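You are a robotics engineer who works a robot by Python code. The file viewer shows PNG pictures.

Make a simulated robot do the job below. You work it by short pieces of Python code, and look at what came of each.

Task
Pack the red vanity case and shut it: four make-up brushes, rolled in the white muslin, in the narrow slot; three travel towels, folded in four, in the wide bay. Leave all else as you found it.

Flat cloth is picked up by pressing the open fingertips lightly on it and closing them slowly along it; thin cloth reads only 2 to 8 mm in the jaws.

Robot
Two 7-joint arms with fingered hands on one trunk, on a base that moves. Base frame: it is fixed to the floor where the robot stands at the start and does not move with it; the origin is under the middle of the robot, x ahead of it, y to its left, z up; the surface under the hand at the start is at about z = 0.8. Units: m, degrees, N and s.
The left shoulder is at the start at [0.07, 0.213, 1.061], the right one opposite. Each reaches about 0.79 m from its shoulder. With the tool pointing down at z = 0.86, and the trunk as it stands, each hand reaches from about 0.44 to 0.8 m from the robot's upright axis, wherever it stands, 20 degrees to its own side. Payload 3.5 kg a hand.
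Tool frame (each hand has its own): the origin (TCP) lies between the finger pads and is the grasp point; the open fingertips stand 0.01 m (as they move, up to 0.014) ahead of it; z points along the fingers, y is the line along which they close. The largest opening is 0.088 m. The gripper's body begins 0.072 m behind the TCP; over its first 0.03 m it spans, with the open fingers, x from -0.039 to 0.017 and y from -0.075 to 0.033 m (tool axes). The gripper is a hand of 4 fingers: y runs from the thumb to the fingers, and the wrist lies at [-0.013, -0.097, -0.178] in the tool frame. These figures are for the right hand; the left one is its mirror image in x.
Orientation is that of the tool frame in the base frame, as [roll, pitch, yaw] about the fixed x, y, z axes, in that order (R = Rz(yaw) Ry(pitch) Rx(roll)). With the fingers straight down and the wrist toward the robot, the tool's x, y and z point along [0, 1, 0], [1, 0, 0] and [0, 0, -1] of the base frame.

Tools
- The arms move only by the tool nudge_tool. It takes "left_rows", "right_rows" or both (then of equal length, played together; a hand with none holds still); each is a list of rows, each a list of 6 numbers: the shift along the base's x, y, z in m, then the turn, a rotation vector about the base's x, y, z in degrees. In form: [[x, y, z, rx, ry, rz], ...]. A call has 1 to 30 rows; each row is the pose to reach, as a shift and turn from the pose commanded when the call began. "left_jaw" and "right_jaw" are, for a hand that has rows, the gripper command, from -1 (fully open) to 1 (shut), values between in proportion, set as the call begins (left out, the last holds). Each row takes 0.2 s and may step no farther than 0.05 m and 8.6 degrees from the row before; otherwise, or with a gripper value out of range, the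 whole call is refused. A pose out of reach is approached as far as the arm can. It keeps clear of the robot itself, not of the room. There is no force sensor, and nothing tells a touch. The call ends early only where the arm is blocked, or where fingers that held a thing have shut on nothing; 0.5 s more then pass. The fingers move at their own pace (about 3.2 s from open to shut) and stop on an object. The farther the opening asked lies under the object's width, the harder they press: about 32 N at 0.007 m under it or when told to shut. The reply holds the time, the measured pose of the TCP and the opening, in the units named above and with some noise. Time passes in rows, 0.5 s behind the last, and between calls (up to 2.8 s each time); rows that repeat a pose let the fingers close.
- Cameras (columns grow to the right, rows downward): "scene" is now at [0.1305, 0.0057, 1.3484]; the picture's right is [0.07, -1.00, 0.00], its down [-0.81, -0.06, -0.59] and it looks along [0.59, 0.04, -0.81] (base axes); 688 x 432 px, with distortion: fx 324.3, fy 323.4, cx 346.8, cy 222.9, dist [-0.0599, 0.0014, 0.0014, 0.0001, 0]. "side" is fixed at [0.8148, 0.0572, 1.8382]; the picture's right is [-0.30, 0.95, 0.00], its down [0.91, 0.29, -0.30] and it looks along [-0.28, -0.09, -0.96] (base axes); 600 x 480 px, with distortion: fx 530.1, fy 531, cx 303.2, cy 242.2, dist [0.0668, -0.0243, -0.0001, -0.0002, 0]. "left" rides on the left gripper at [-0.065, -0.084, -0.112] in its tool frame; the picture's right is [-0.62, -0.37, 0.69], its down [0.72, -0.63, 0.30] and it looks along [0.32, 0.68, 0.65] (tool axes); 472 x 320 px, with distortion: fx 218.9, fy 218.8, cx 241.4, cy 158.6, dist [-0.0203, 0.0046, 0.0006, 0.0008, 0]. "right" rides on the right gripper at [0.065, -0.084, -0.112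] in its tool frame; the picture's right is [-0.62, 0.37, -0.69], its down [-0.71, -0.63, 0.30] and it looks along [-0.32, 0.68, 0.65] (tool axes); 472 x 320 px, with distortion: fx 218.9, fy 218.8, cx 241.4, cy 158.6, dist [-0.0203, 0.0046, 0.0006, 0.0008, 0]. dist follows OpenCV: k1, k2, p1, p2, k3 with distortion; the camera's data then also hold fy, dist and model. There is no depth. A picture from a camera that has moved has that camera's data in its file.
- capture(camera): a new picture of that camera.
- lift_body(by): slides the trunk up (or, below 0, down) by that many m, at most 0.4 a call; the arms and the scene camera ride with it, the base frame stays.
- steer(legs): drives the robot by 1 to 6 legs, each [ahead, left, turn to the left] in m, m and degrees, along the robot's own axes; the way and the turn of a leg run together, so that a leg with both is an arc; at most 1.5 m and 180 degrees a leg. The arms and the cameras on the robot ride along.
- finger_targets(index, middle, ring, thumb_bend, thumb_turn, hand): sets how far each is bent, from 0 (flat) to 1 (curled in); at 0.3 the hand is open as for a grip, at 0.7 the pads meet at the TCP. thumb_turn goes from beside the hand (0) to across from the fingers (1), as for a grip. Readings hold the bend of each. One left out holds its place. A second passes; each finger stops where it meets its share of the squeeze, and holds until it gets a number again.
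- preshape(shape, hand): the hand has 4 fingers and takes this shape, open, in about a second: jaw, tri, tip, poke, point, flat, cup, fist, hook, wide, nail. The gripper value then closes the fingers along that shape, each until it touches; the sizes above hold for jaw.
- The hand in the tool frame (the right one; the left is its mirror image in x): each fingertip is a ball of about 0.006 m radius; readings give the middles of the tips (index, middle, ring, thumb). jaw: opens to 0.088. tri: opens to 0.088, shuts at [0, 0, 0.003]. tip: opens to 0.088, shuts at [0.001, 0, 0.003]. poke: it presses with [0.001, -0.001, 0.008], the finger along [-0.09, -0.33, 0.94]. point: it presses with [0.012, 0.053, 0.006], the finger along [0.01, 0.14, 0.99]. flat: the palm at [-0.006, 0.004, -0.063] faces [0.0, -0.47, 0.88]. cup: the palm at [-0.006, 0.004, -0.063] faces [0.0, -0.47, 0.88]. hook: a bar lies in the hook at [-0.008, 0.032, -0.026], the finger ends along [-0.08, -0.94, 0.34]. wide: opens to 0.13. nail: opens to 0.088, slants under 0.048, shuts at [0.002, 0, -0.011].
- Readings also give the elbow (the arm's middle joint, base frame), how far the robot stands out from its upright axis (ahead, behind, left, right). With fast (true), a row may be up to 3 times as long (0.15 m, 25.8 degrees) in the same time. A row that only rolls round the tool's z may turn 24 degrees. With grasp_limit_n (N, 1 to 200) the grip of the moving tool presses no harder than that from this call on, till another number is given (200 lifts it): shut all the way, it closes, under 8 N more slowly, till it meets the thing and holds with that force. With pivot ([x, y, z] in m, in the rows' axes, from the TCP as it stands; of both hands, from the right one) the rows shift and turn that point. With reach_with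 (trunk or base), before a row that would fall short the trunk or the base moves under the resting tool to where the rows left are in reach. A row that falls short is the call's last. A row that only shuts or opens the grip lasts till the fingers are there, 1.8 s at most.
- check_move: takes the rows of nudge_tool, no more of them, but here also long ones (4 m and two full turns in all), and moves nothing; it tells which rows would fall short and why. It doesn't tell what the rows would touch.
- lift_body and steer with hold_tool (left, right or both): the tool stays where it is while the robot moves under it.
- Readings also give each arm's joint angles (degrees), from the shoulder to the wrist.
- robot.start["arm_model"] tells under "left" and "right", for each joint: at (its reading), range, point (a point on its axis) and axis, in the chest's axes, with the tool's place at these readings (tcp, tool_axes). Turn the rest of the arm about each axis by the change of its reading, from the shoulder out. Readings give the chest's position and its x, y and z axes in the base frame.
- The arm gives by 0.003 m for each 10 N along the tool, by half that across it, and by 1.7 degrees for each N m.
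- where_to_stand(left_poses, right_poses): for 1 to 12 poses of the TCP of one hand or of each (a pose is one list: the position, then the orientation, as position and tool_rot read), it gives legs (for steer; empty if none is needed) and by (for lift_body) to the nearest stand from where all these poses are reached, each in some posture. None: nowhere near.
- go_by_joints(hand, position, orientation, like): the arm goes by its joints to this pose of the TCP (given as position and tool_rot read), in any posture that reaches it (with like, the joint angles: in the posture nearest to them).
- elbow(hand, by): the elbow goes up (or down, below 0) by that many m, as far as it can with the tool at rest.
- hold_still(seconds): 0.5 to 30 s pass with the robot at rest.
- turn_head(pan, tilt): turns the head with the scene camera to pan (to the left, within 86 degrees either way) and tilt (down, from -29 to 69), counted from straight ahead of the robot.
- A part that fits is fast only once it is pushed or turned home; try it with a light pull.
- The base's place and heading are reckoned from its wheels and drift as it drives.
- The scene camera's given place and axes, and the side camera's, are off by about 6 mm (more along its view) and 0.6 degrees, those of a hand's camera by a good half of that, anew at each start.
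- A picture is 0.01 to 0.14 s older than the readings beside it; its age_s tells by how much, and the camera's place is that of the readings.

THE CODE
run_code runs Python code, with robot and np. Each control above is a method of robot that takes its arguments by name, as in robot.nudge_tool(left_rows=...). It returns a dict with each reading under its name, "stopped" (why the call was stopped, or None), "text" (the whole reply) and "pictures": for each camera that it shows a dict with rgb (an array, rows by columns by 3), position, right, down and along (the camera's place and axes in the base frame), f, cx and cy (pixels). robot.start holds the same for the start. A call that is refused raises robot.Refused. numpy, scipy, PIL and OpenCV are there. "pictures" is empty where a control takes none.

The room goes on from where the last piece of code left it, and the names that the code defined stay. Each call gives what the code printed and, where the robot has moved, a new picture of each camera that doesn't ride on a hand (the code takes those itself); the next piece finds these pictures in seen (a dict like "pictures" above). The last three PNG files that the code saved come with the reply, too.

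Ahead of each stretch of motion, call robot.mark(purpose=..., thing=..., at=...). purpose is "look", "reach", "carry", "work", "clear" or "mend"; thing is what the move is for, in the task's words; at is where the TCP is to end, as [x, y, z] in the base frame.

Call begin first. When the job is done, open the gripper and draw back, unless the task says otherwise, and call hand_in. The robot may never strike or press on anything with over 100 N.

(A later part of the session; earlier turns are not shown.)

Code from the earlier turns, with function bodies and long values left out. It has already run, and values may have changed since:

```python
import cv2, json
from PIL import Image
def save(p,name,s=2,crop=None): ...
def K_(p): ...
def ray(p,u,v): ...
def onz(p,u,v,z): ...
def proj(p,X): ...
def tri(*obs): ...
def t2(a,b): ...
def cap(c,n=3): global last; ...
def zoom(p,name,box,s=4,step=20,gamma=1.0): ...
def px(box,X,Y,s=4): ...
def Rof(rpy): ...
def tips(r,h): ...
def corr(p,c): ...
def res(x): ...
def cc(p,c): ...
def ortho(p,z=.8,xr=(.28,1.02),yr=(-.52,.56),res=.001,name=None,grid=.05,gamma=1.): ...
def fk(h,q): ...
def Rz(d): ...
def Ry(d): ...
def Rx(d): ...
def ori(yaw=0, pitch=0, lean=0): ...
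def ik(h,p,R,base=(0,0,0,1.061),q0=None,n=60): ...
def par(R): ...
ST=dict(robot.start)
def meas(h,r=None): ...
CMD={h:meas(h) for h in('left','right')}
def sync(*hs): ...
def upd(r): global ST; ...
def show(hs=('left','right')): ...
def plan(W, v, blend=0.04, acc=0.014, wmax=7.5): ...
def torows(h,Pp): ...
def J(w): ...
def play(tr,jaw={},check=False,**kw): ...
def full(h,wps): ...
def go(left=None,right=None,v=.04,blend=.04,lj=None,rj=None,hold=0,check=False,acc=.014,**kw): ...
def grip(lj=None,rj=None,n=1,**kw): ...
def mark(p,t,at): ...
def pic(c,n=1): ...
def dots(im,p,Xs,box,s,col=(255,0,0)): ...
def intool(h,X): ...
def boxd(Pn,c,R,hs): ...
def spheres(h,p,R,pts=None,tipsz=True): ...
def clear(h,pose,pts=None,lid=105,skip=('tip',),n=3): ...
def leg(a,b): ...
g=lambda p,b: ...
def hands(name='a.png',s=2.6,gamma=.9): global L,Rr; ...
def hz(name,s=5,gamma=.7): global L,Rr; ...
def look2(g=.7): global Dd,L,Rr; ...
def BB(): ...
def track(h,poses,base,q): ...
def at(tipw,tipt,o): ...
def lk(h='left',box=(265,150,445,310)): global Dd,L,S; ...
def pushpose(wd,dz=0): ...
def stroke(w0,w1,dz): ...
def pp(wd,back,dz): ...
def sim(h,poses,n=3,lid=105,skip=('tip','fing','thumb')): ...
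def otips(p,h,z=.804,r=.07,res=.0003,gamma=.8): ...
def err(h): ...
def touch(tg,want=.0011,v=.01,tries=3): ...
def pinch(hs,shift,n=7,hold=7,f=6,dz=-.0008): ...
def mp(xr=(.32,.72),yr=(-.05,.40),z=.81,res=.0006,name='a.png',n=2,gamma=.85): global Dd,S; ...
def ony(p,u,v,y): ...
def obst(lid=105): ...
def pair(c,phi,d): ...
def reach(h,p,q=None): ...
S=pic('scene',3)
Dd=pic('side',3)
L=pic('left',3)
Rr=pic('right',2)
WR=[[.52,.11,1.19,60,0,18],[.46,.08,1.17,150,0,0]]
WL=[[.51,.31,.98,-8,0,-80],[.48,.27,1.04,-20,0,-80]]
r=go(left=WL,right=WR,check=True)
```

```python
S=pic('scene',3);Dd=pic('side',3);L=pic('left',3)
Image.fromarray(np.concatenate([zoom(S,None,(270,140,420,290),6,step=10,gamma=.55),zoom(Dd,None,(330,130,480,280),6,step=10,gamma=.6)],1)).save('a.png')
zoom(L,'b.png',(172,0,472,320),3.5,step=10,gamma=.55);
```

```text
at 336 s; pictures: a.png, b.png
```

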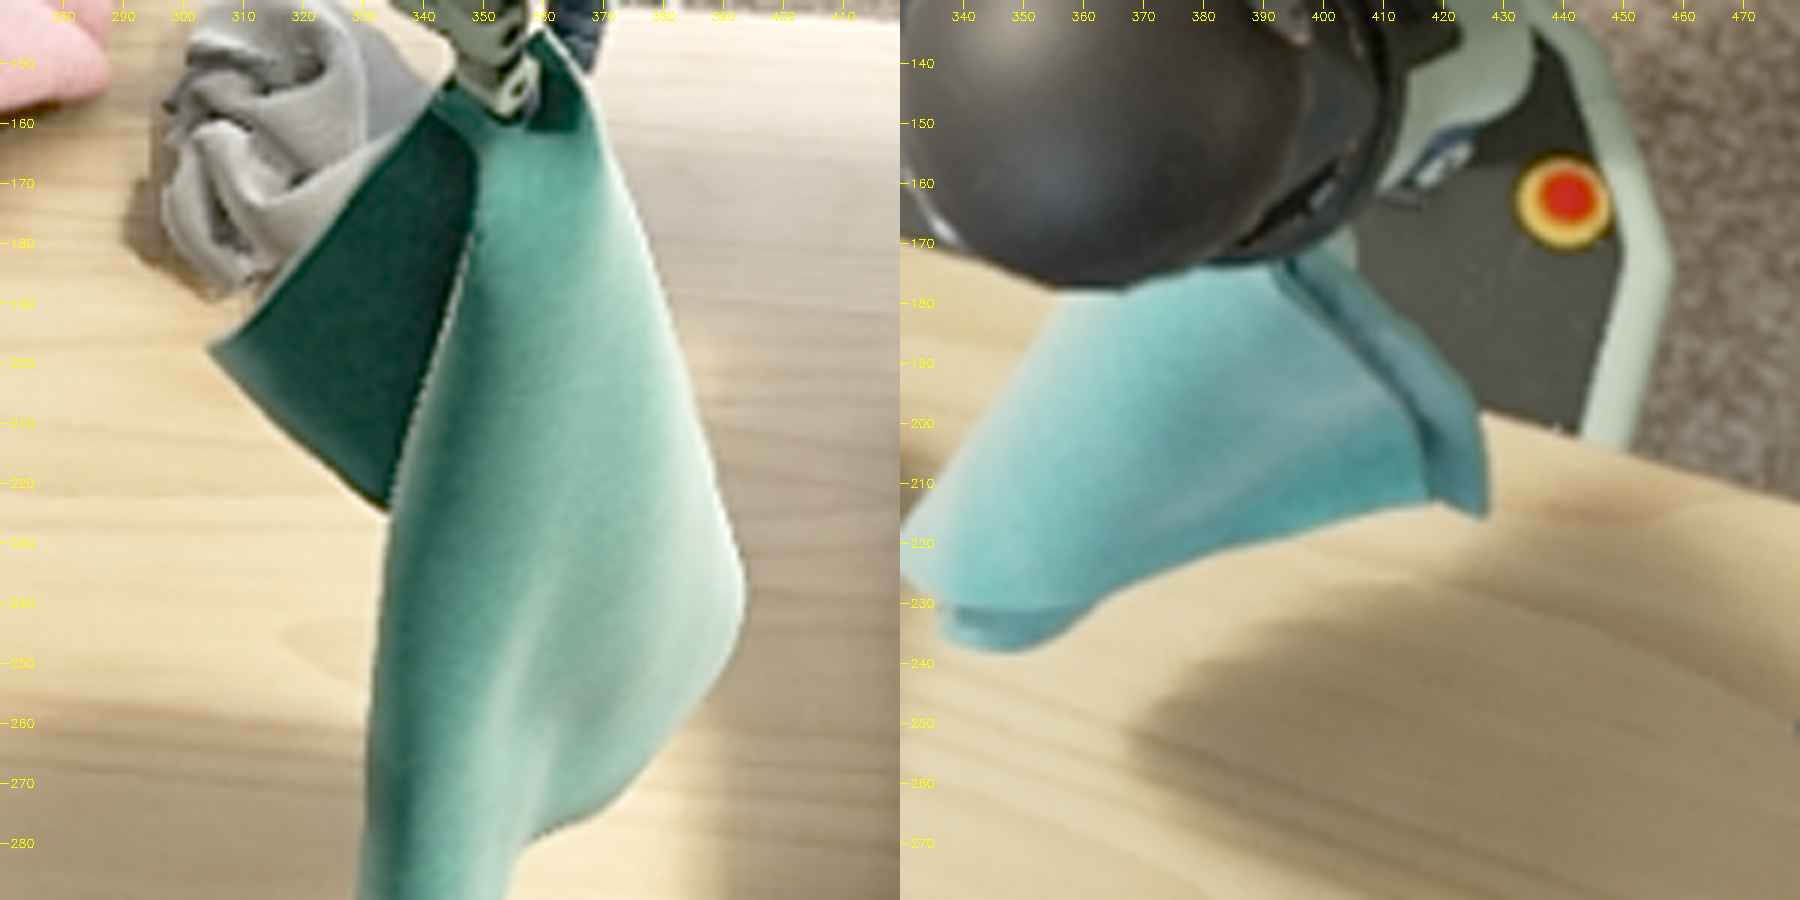

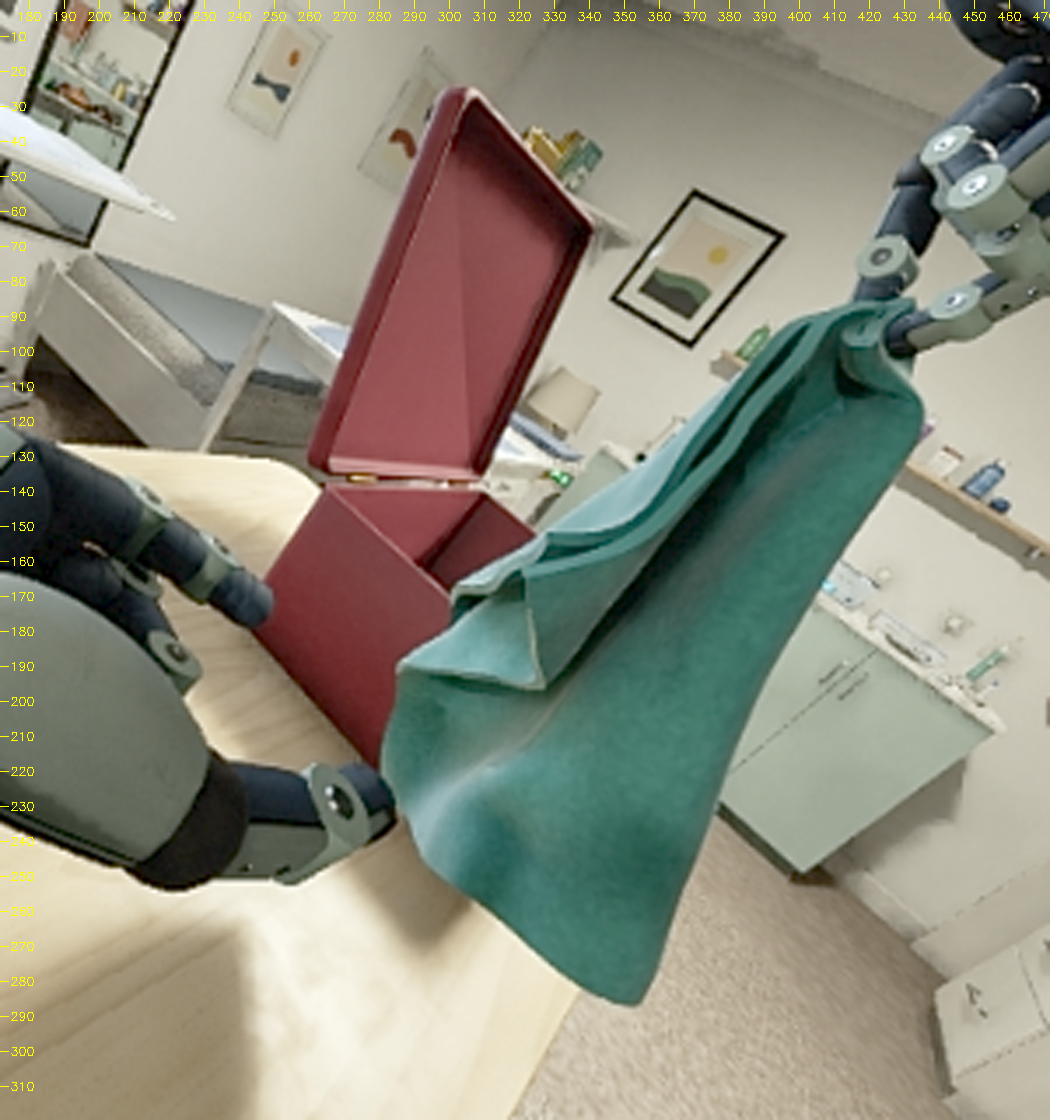

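```python
K1=tri((S,304,197.5),(Dd,427,215.5),(L,321.5,162));print(K1)
print(tri((S,304,197.5),(L,321.5,162)),tri((Dd,427,215.5),(L,321.5,162)))
print('K2',tri((Dd,418,213),(L,328,152)))
def epi(p,uv,q,curve):
    best=None
    for a,b in zip(curve[:-1],curve[1:]):
        for f in np.linspace(0,1,40):
            w=np.array(a)*(1-f)+np.array(b)*f;P_,e=tri((p,*uv),(q,*w))
            if best is None or e[0]<best[1]: best=(P_,e[0],w.round(1))
    return best
up=[(321.5,162),(340,159),(352,153),(370,135),(400,105),(412,92)]
lo=[(321.5,162),(323,180),(326,196),(305,194),(286,190)]
for uv in [(310,193),(318,184),(328,172)]: print('up',epi(S,uv,L,up))
for uv in [(312,207),(322,216),(333,224)]: print('lo',epi(S,uv,L,lo))
zoom(L,'b.png',(275,115,385,215),10,step=10,gamma=.55);
```

```text
(array([0.4794, 0.1599, 1.0571]), [0.001, 0.0007, 0.0009])
(array([0.4788, 0.1598, 1.0575]), [0.0008, 0.0008]) (array([0.4799, 0.1599, 1.0579]), [0.0005, 0.0005])
K2 (array([0.4843, 0.1446, 1.0671]), [0.0002, 0.0002])
up (array([0.4647, 0.1463, 1.0834]), 0.0001, array([352.9, 152.1]))
up (array([0.4653, 0.1334, 1.1027]), 0.0001, array([368.2, 136.8]))
up (array([0.4661, 0.1185, 1.1263]), 0.0002, array([386.2, 118.8]))
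lo (array([0.471 , 0.1476, 1.0437]), 0.0001, array([322.7, 175.8]))
lo (array([0.4884, 0.1367, 0.9987]), 0.0, array([291.8, 191.2]))
lo (array([0.4641, 0.1154, 1.0109]), 0.0, array([318.5, 195.3]))
at 336 s; pictures: b.png
```

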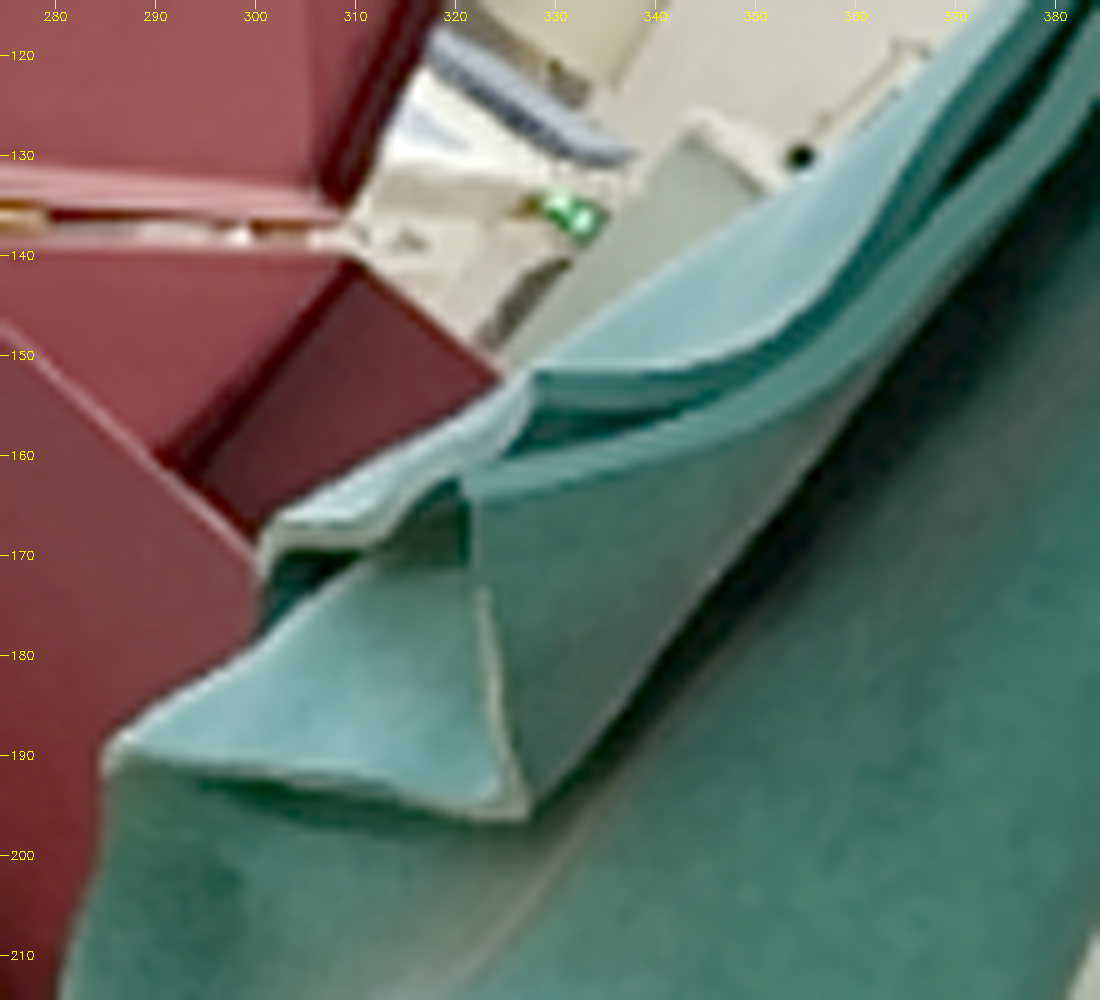

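```python
o=[-33,0,-85];Z=ori(*o)[:,2];Y=ori(*o)[:,1]
G=np.array([.4695,.1475,1.055])-.004*Y-.003*Z
mark('reach','teal travel towel',list(G))
go(left=[list(G-.06*Z)+o,list(G-.028*Z)+o],v=.03,blend=.03,lj=J(.018))
show(['left']);print(tips(ST,'left'),G)
S=pic('scene',2);Dd=pic('side',2);L=pic('left',2)
a=zoom(L,None,(210,130,330,250),7.5,step=10,gamma=.55)
for t,c in [(G+.003*Z+.015*Y,(255,0,0)),(G+.003*Z-.015*Y,(255,0,0)),(K1[0],(255,255,0))]:
    u,v=proj(L,np.array([t]))[0];cv2.circle(a,(int((u-209.5)*7.5),int((v-129.5)*7.5)),8,c,2)
Image.fromarray(np.concatenate([a,zoom(S,None,(270,160,360,250),10,step=10,gamma=.55)],1)).save('a.png')
zoom(Dd,'b.png',(390,170,480,260),8,step=10,gamma=.6);
```

```text
left at [0.4825 0.1754 1.0574] [-33.1  -0.2 -85.2] err [-0.5 -0.2 -0.3] w 0.0198 q [96.9, 59.1, 60.6, 99.5, -18.0, -46.8, -7.6]
t 337.4 base [0.0255, 0.0687, 0.7] chest [0.0273, 0.0733, 1.1514] stopped None
[[0.49306003 0.16596562 1.05777173]
 [0.50148639 0.21016399 1.05317601]
 [0.50371991 0.21881845 1.04073047]
 [0.4686112  0.18247441 1.05680496]] [0.46777302 0.15218499 1.05526147]
at 338 s; pictures: scene, side, a.png, b.png
```

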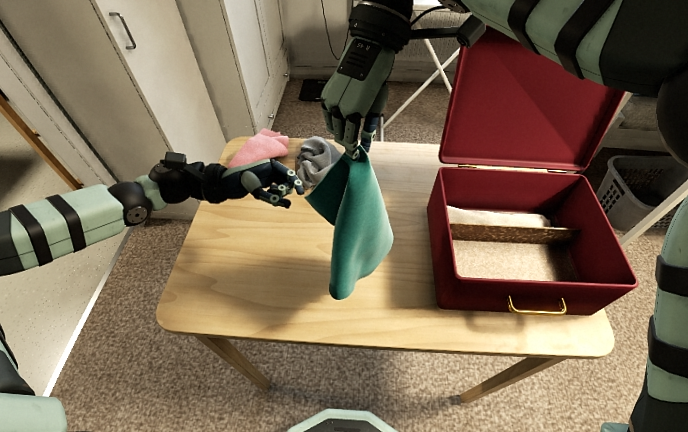

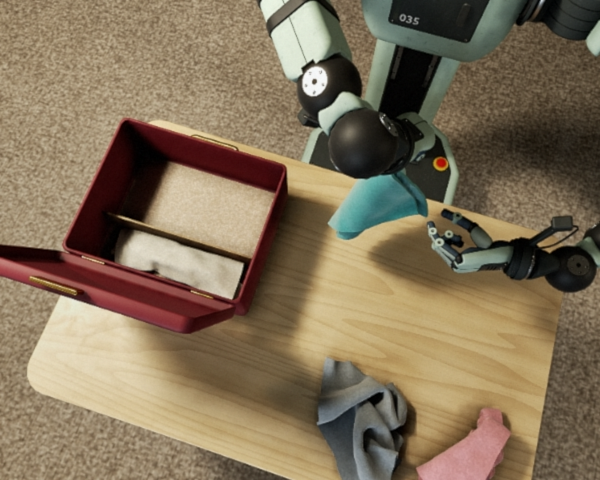

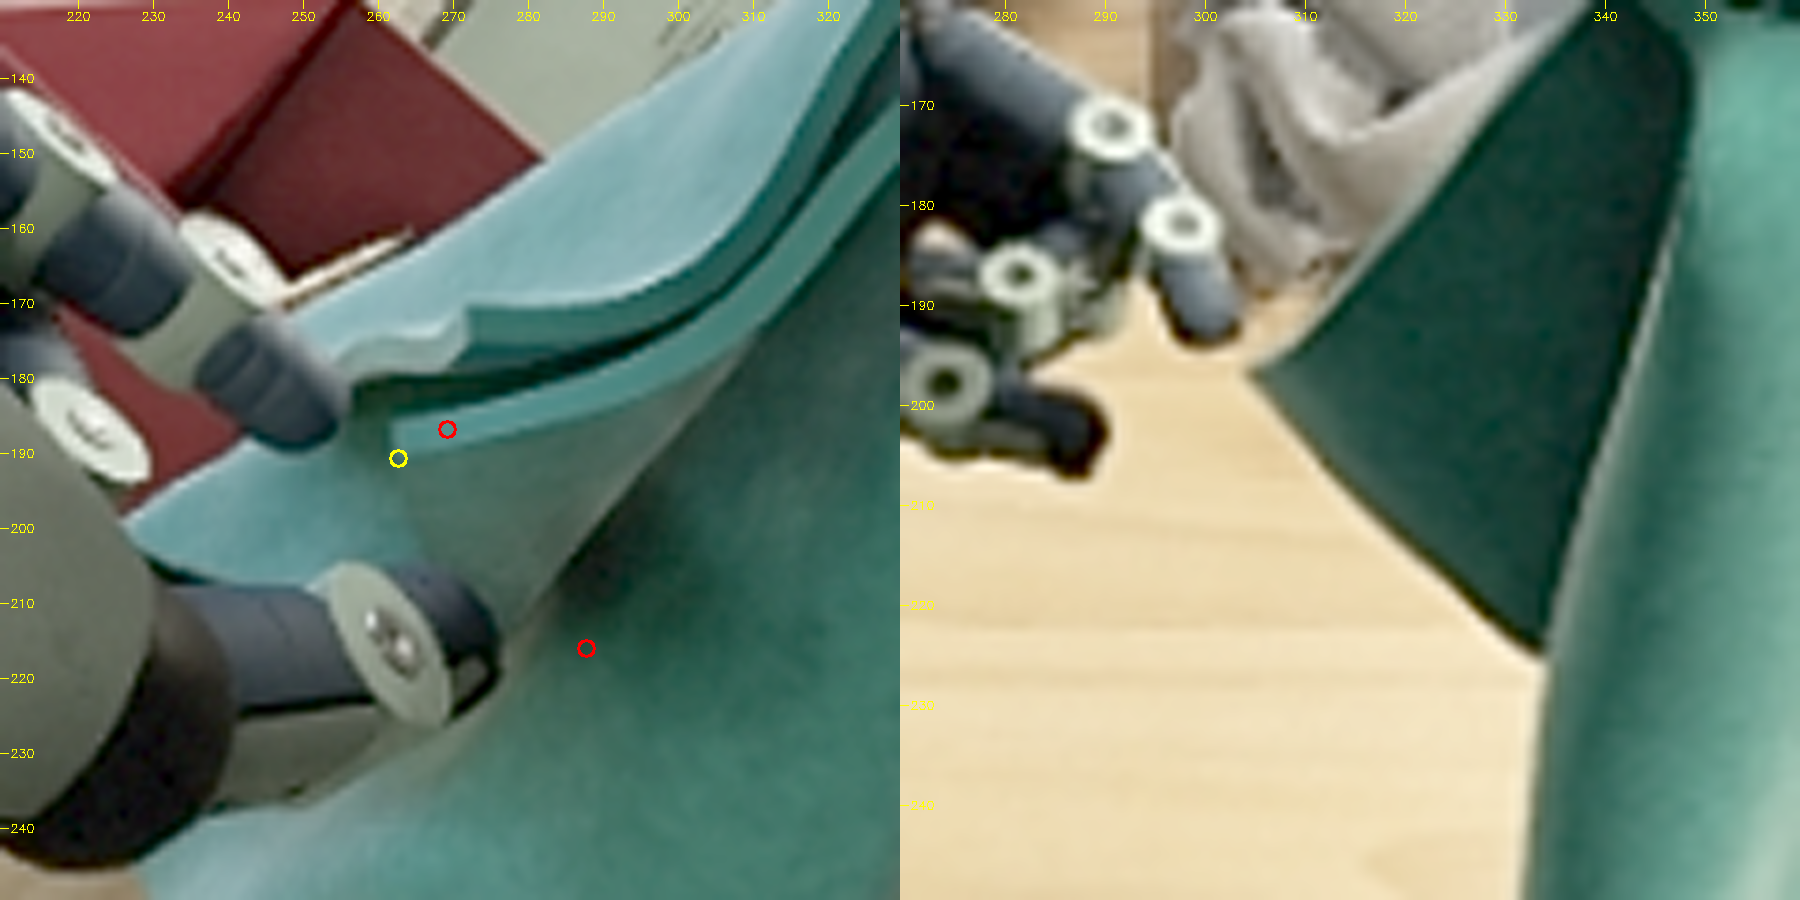

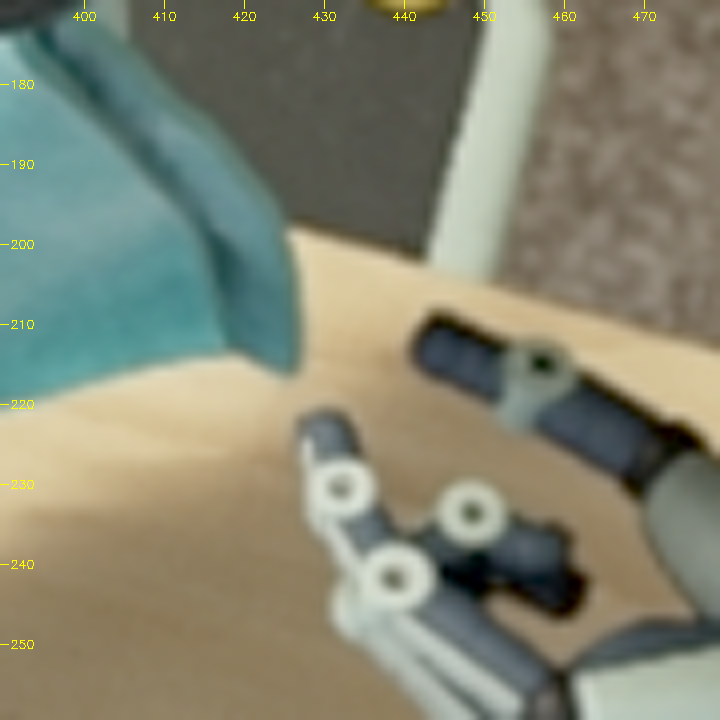

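```python
go(left=[list(G+[0.0005,0,-.002])+o],v=.012)
grip(lj=1,n=1,grasp_limit_n=7)
show(['left']);print(ST['left_fingertips'])
S=pic('scene',2);Dd=pic('side',2);L=pic('left',2)
Image.fromarray(np.concatenate([zoom(L,None,(210,130,330,250),7.5,step=10,gamma=.55),zoom(S,None,(270,160,360,250),10,step=10,gamma=.55)],1)).save('a.png')
zoom(Dd,'b.png',(390,170,480,260),8,step=10,gamma=.6);
```

```text
left at [0.4678 0.152  1.0533] [-33.1  -0.2 -85.2] err [-0.5 -0.2  0. ] w 0.0 q [97.2, 58.4, 59.5, 104.3, -17.6, -41.6, -9.5]
t 340.5 base [0.0255, 0.0687, 0.7] chest [0.0273, 0.0732, 1.1514] stopped None
[[-0.0014, 0.0053, 0.0035], [0.0073, -0.0026, -0.043], [0.0208, -0.0056, -0.0497], [-0.0003, -0.0055, 0.004]]
at 342 s; pictures: scene, side, a.png, b.png
```

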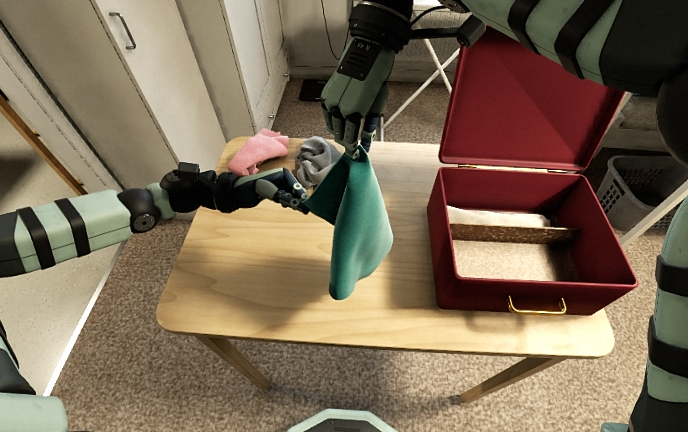

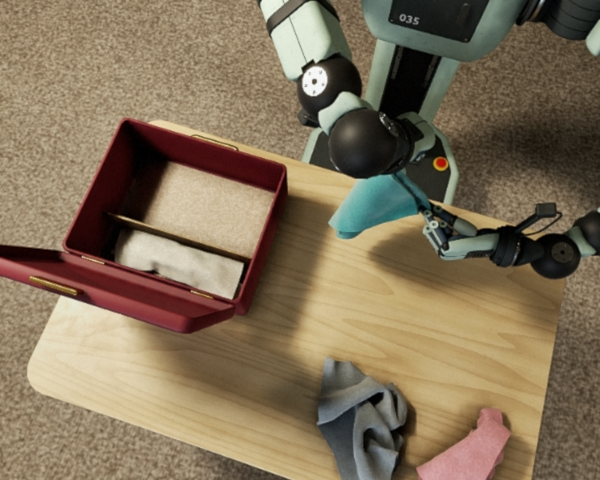

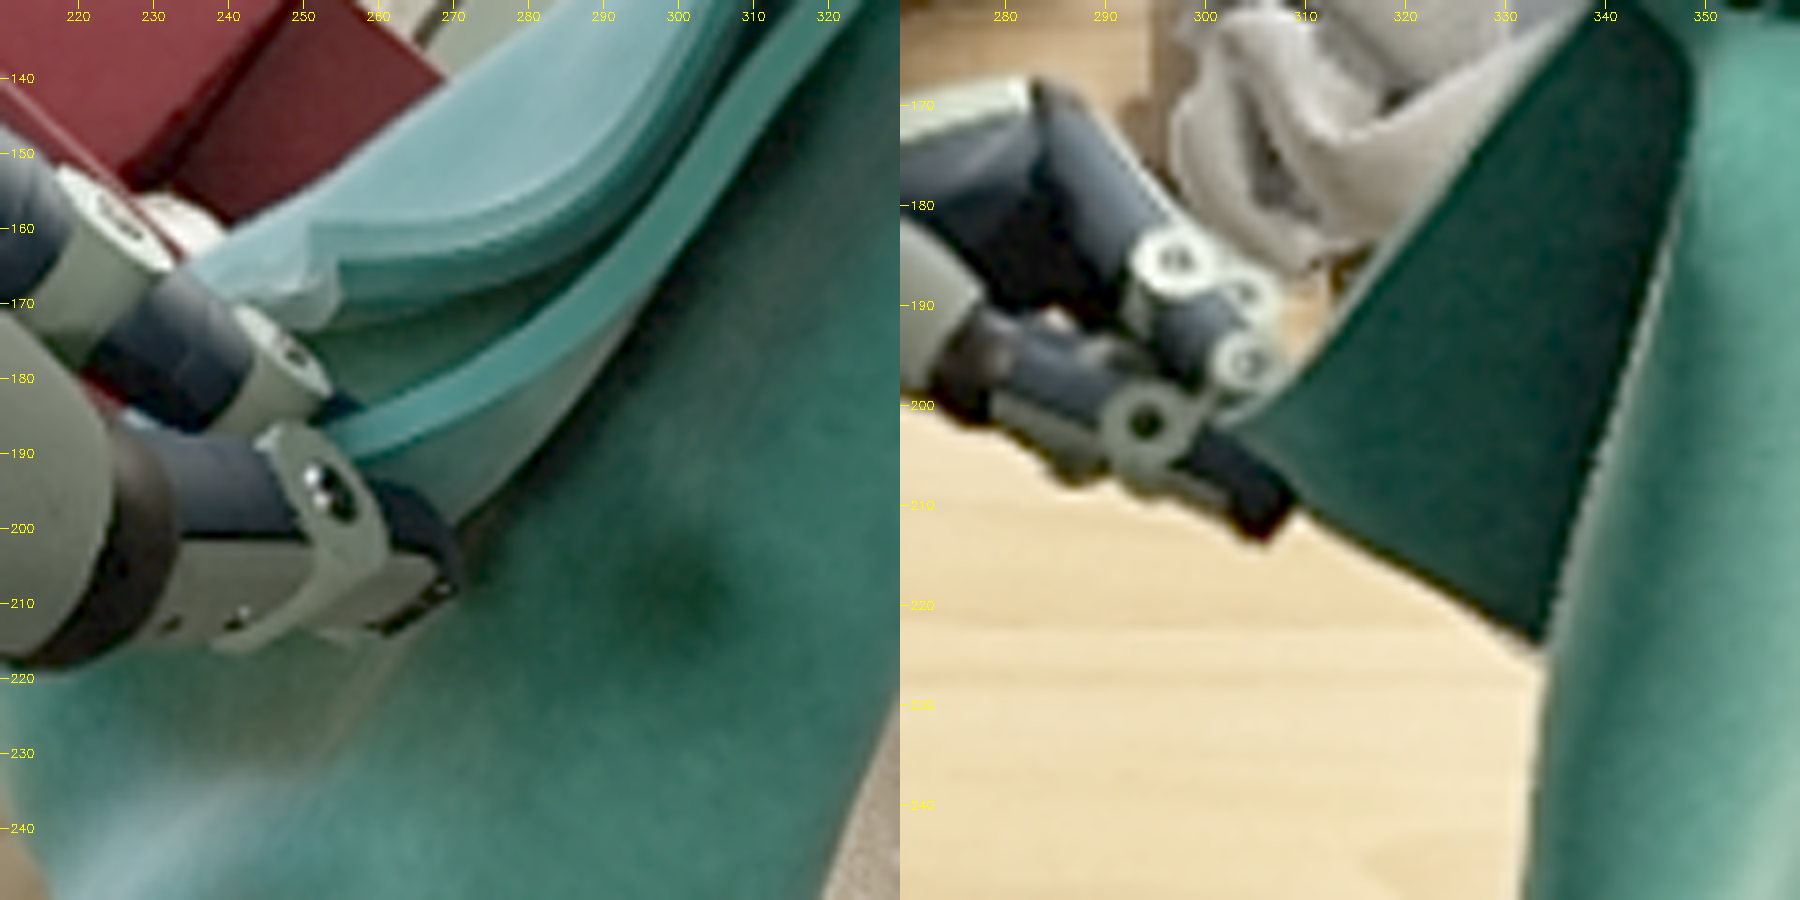

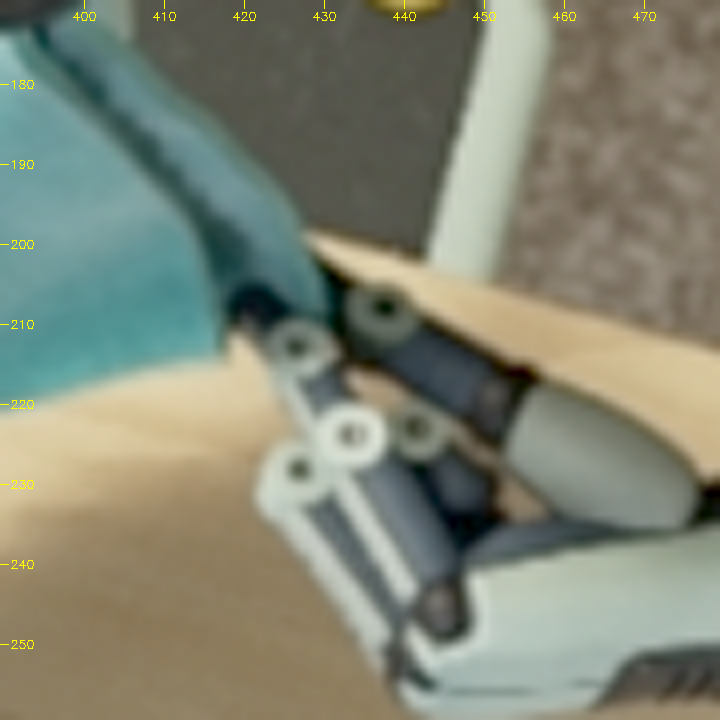

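```python
c=CMD['left'].copy()
go(left=[[c[0]-.005,c[1]+.025,c[2]+.035,-28,0,-78]],v=.015)
show(['left']);print(ST['left_fingertips'])
S=pic('scene',1);Dd=pic('side',1);L=pic('left',1)
Image.fromarray(np.concatenate([zoom(L,None,(210,130,330,250),7.5,step=10,gamma=.55),zoom(S,None,(250,140,360,250),8.19,step=10,gamma=.55)[:900]],1)).save('a.png')
```

```text
left at [0.4626 0.1772 1.0885] [-28.3   0.  -78.2] err [-0.7  0.   0.2] w 0.0 q [110.6, 66.3, 57.1, 111.5, -5.8, -37.8, -11.5]
t 343.3 base [0.0255, 0.0687, 0.7] chest [0.0268, 0.0734, 1.1513] stopped None
[[-0.0014, 0.0053, 0.0035], [0.0066, -0.0022, -0.0501], [0.0212, -0.0029, -0.0548], [-0.0003, -0.0055, 0.004]]
at 344 s; pictures: scene, side, a.png
```

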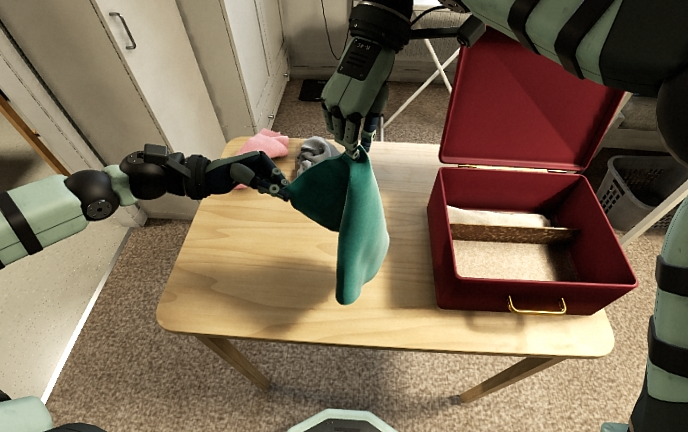

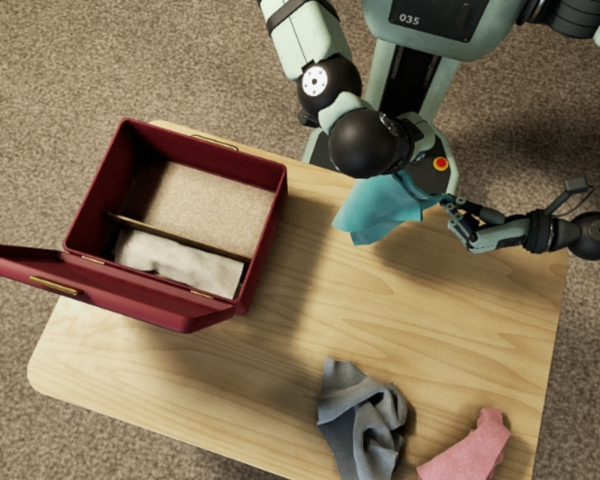

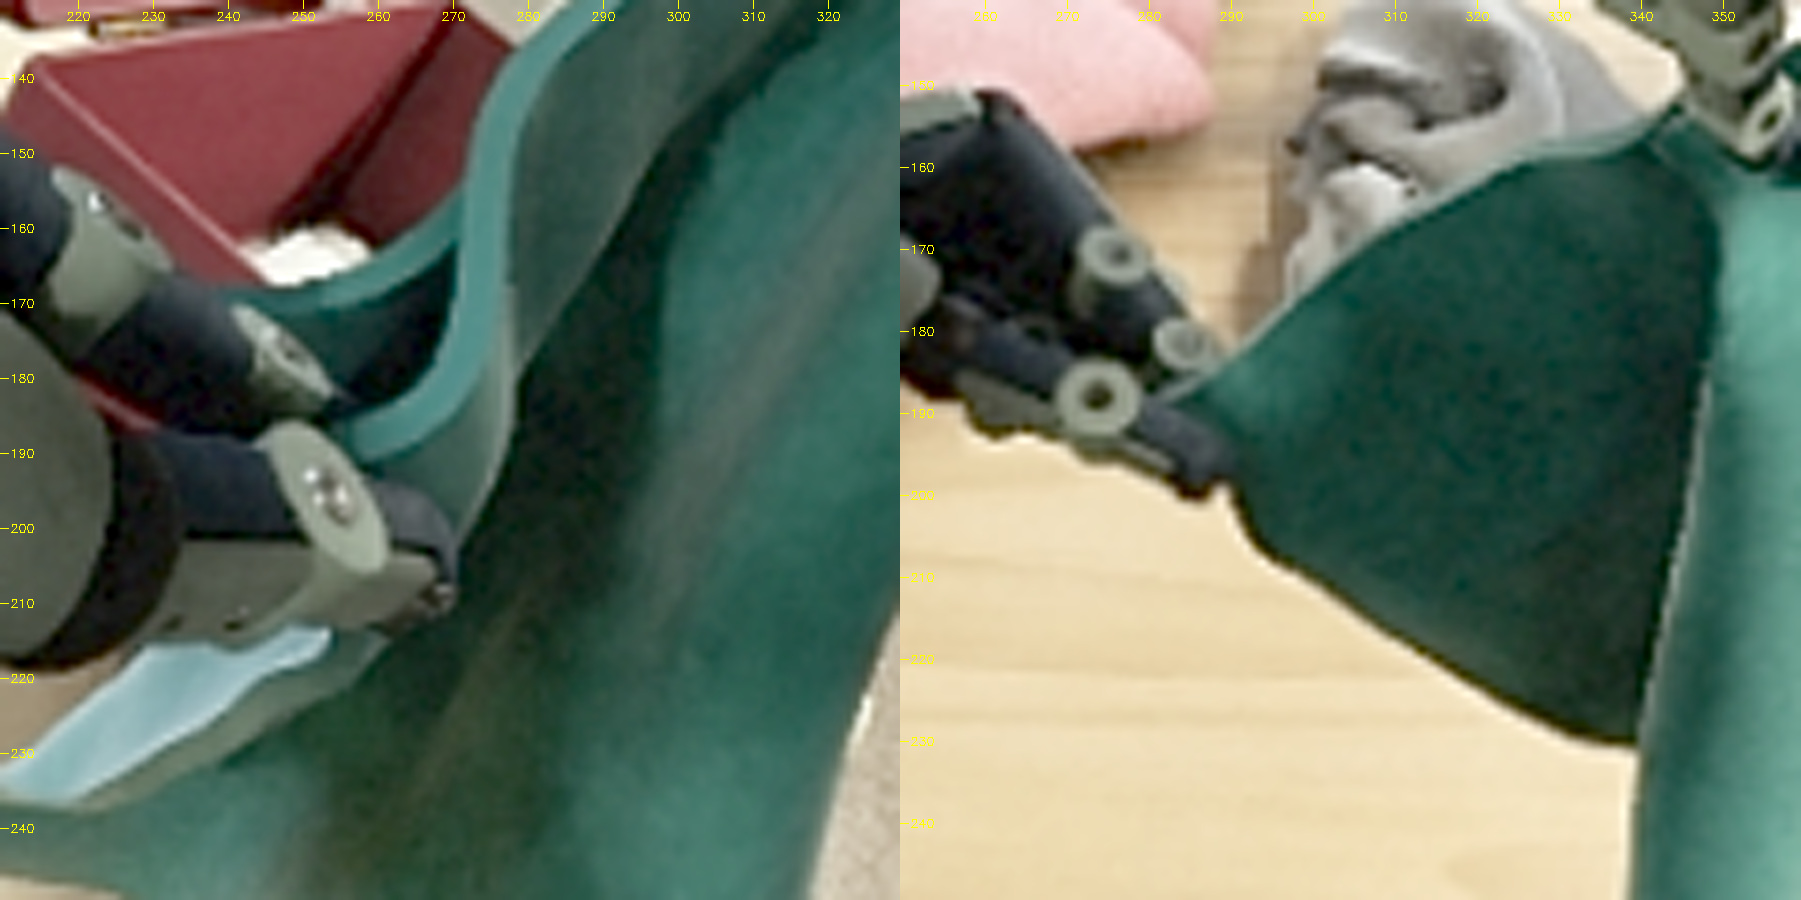

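```python
def release(lj=None,rj=None):
    try: grip(lj=lj,rj=rj,n=1)
    except RuntimeError: pass
WL=[[.47,.20,1.17,-25,0,-60],[.49,.19,1.23,-22,0,-45],[.50,.18,1.25,-20,0,-40]]
WR=[[.47,.0,1.17,110,0,10],[.49,-.04,1.10,60,0,40],[.50,-.02,1.03,20,0,75]]
sim('right',WR);r=go(left=WL,right=WR,check=True)
if 'every row' in r['text']:
    mark('work','teal travel towel',[.50,.18,1.25])
    release(rj=J(.045))
    go(left=WL,right=WR,v=.04,blend=.06,acc=.012)
show(['left','right'])
```

```text
right [0.47, 0.0, 1.17, 110.0, 0.0, 10.0] e 0.0 [141, 21, 44, 79, 9, -83, -84] elb [ 0.29 -0.23  1.36] (0.206, 'lid', 'wrist')
right [0.49, -0.04, 1.1, 60.0, 0.0, 40.0] e 0.0 [126, 42, 54, 88, 24, -63, -51] elb [ 0.3  -0.32  1.28] (0.157, 'lid', 'wrist')
right [0.5, -0.02, 1.03, 20.0, 0.0, 75.0] e 0.0 [93, 65, 69, 109, -1, -26, -20] elb [ 0.25 -0.4   1.15] (0.069, 'lwall', 'palm')
26 rows; every row is in reach
left fingertips at the last pose, as now bent (base frame): [[0.503, 0.176, 1.247], [0.511, 0.216, 1.284], [0.514, 0.23, 1.278], [0.493, 0.18, 1.247]]
right fingertips at the last pose, as now bent (base frame): [[0.506, -0.015, 1.03], [0.515, -0.067, 1.036], [0.516, -0.077, 1.024], [0.491, -0.02, 1.033]]
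left at [0.4998 0.1805 1.2495] [-20.2   0.1 -40.4] err [-0.2  0.5 -0.5] w 0.0 q [149.0, 47.6, 60.5, 97.8, 36.2, -41.0, -14.5]
right at [ 0.5001 -0.0204  1.0296] [19.8  0.2 75. ] err [ 0.1 -0.4 -0.4] w 0.045 q [94.9, 64.9, 67.3, 109.3, -2.5, -26.3, -19.8]
t 353.0 base [0.0255, 0.0687, 0.7] chest [0.0269, 0.0715, 1.1529] stopped None
at 353 s; pictures: scene, side
```

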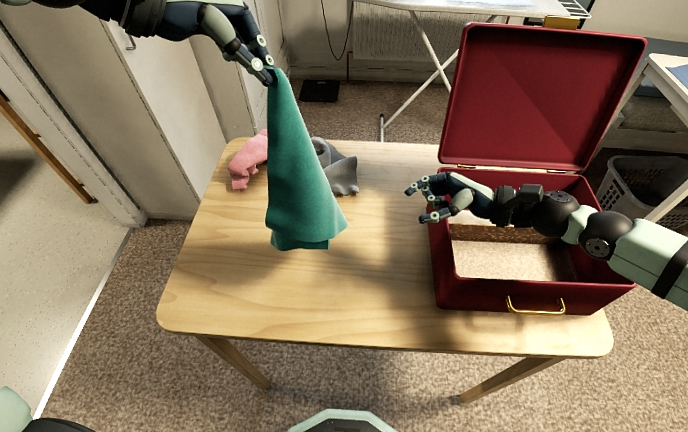

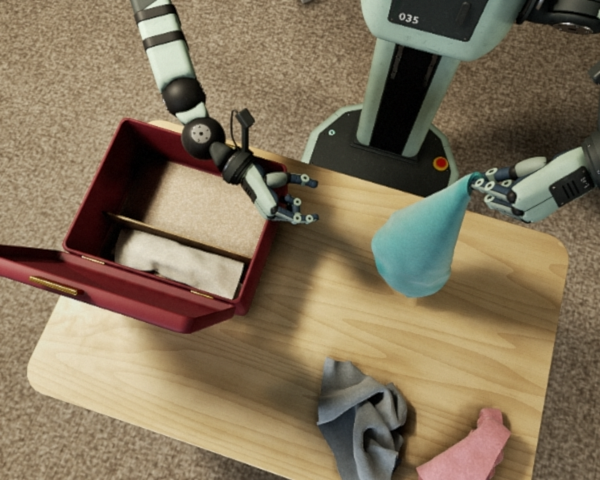

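```python
S=pic('scene',3);Dd=pic('side',3);Rr=pic('right',3)
Image.fromarray(np.concatenate([zoom(S,None,(200,50,380,300),3.6,step=10,gamma=.55),zoom(Dd,None,(360,150,540,330),5,step=10,gamma=.6)],1)).save('a.png')
zoom(Rr,'b.png',(0,0,472,320),3,step=20,gamma=.55);
```

```text
at 357 s; pictures: a.png, b.png
```

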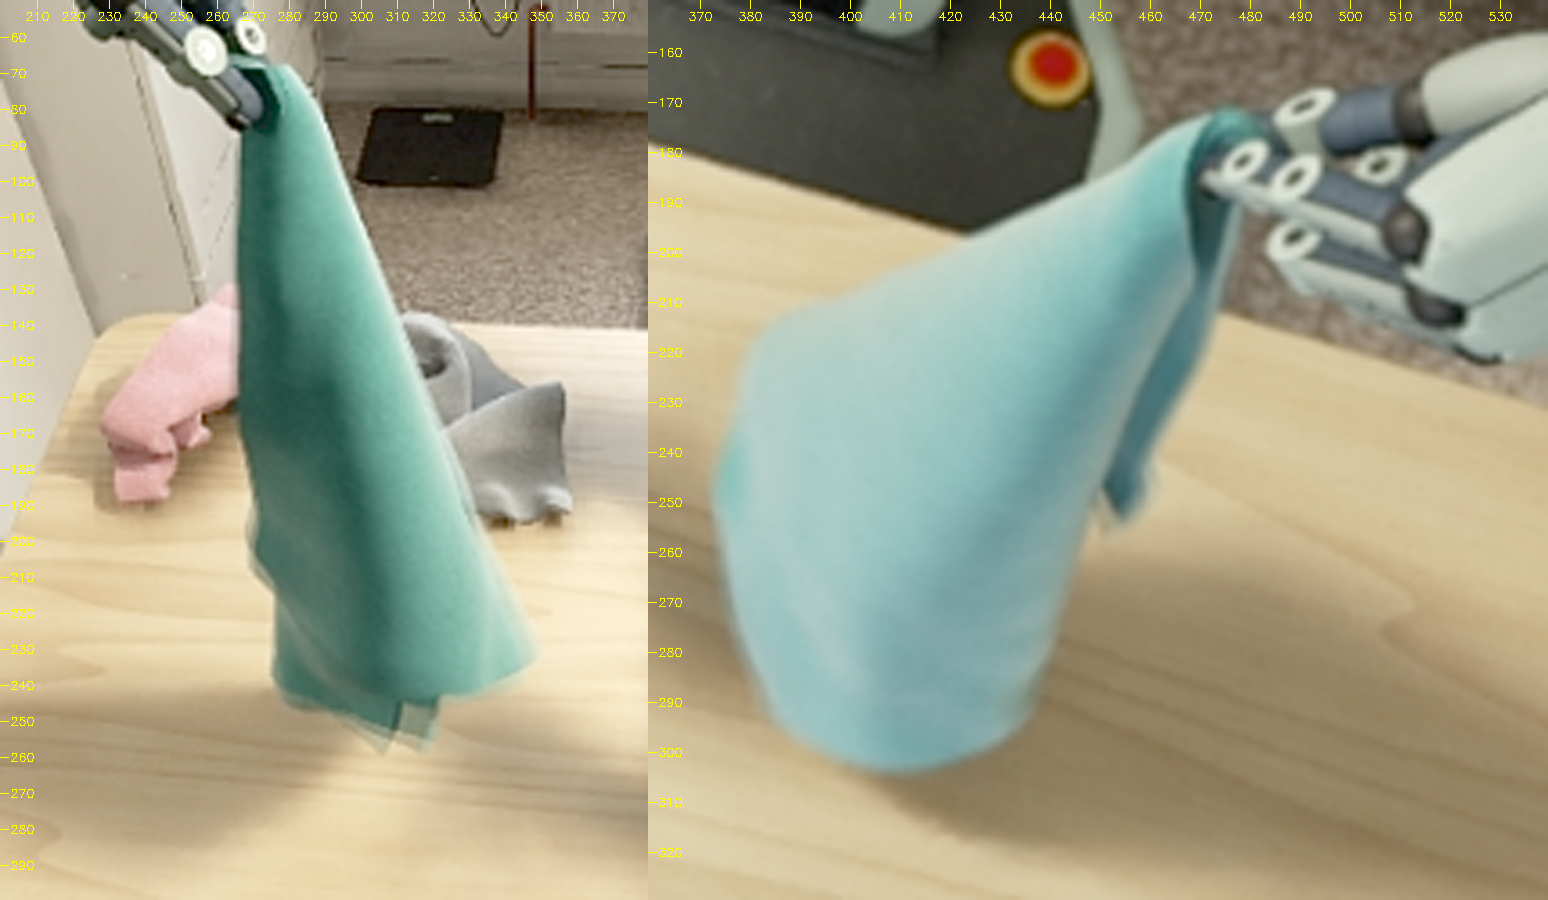

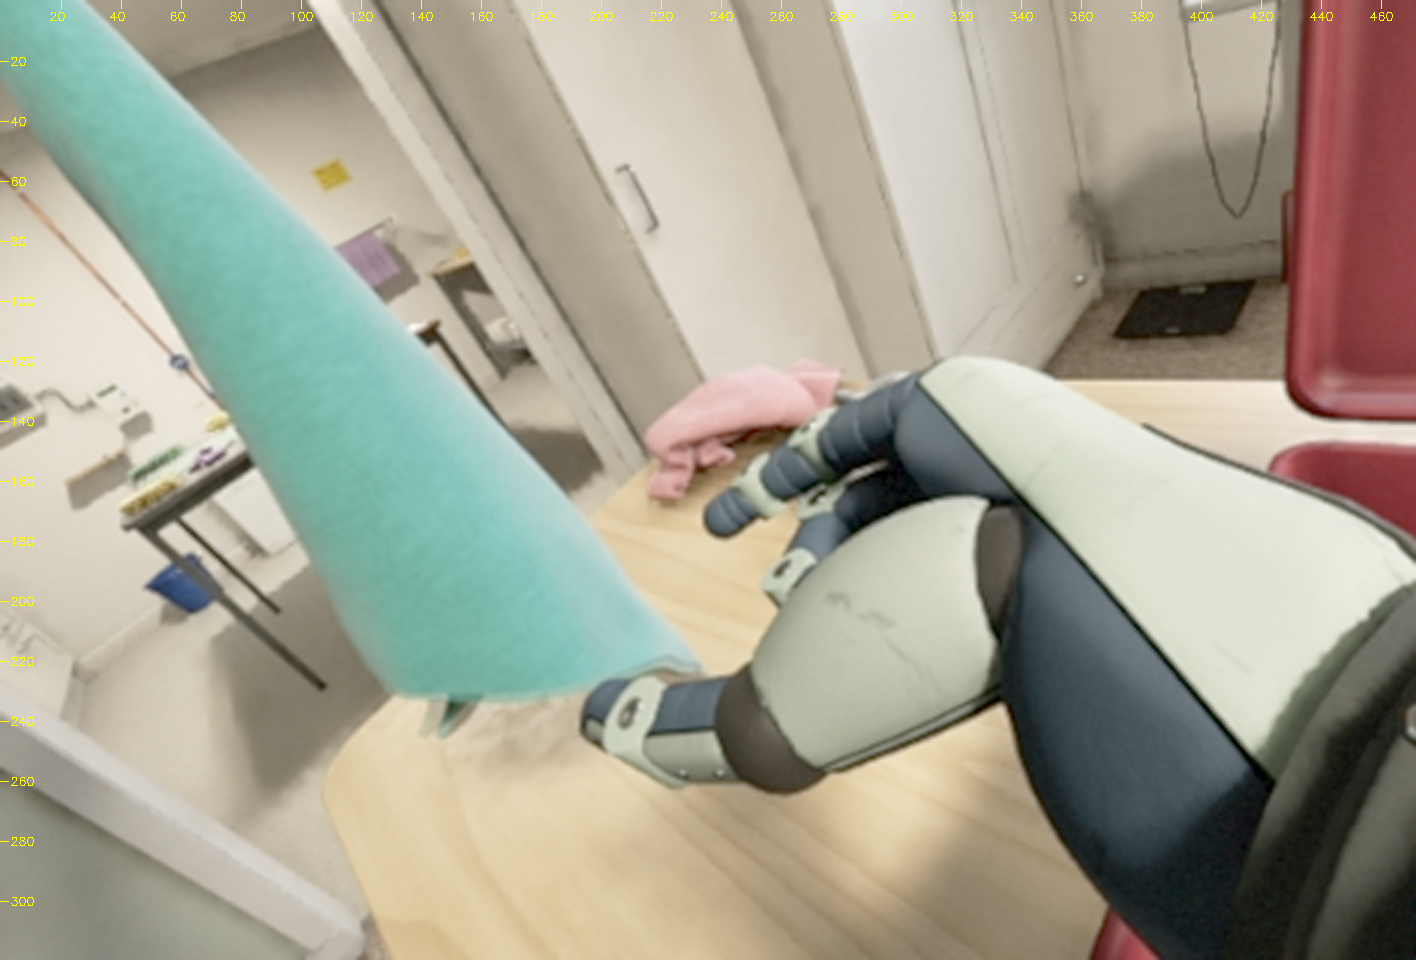

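```python
S=pic('scene',1);Dd=pic('side',1);L=pic('left',2)
Image.fromarray(np.concatenate([zoom(S,None,(240,150,360,270),7.5,step=10,gamma=.55),zoom(Dd,None,(360,150,540,330),5,step=10,gamma=.6)],1)).save('a.png')
zoom(L,'b.png',(172,100,472,320),4.5,step=20,gamma=.55);
print(proj(S,np.array([[.48,.2,1.0],[.5,.2,1.0],[.46,.2,1.0]])),proj(Dd,np.array([[.48,.2,1.0],[.5,.2,1.0],[.46,.2,1.0]])))
```

```text
[[283.26879306 218.03466014]
 [285.361779   208.82715189]
 [281.09079681 227.64837745]] [[442.74823515 234.19688807]
 [439.95078432 245.26030206]
 [445.51876335 223.27002462]]
at 360 s; pictures: a.png, b.png
```

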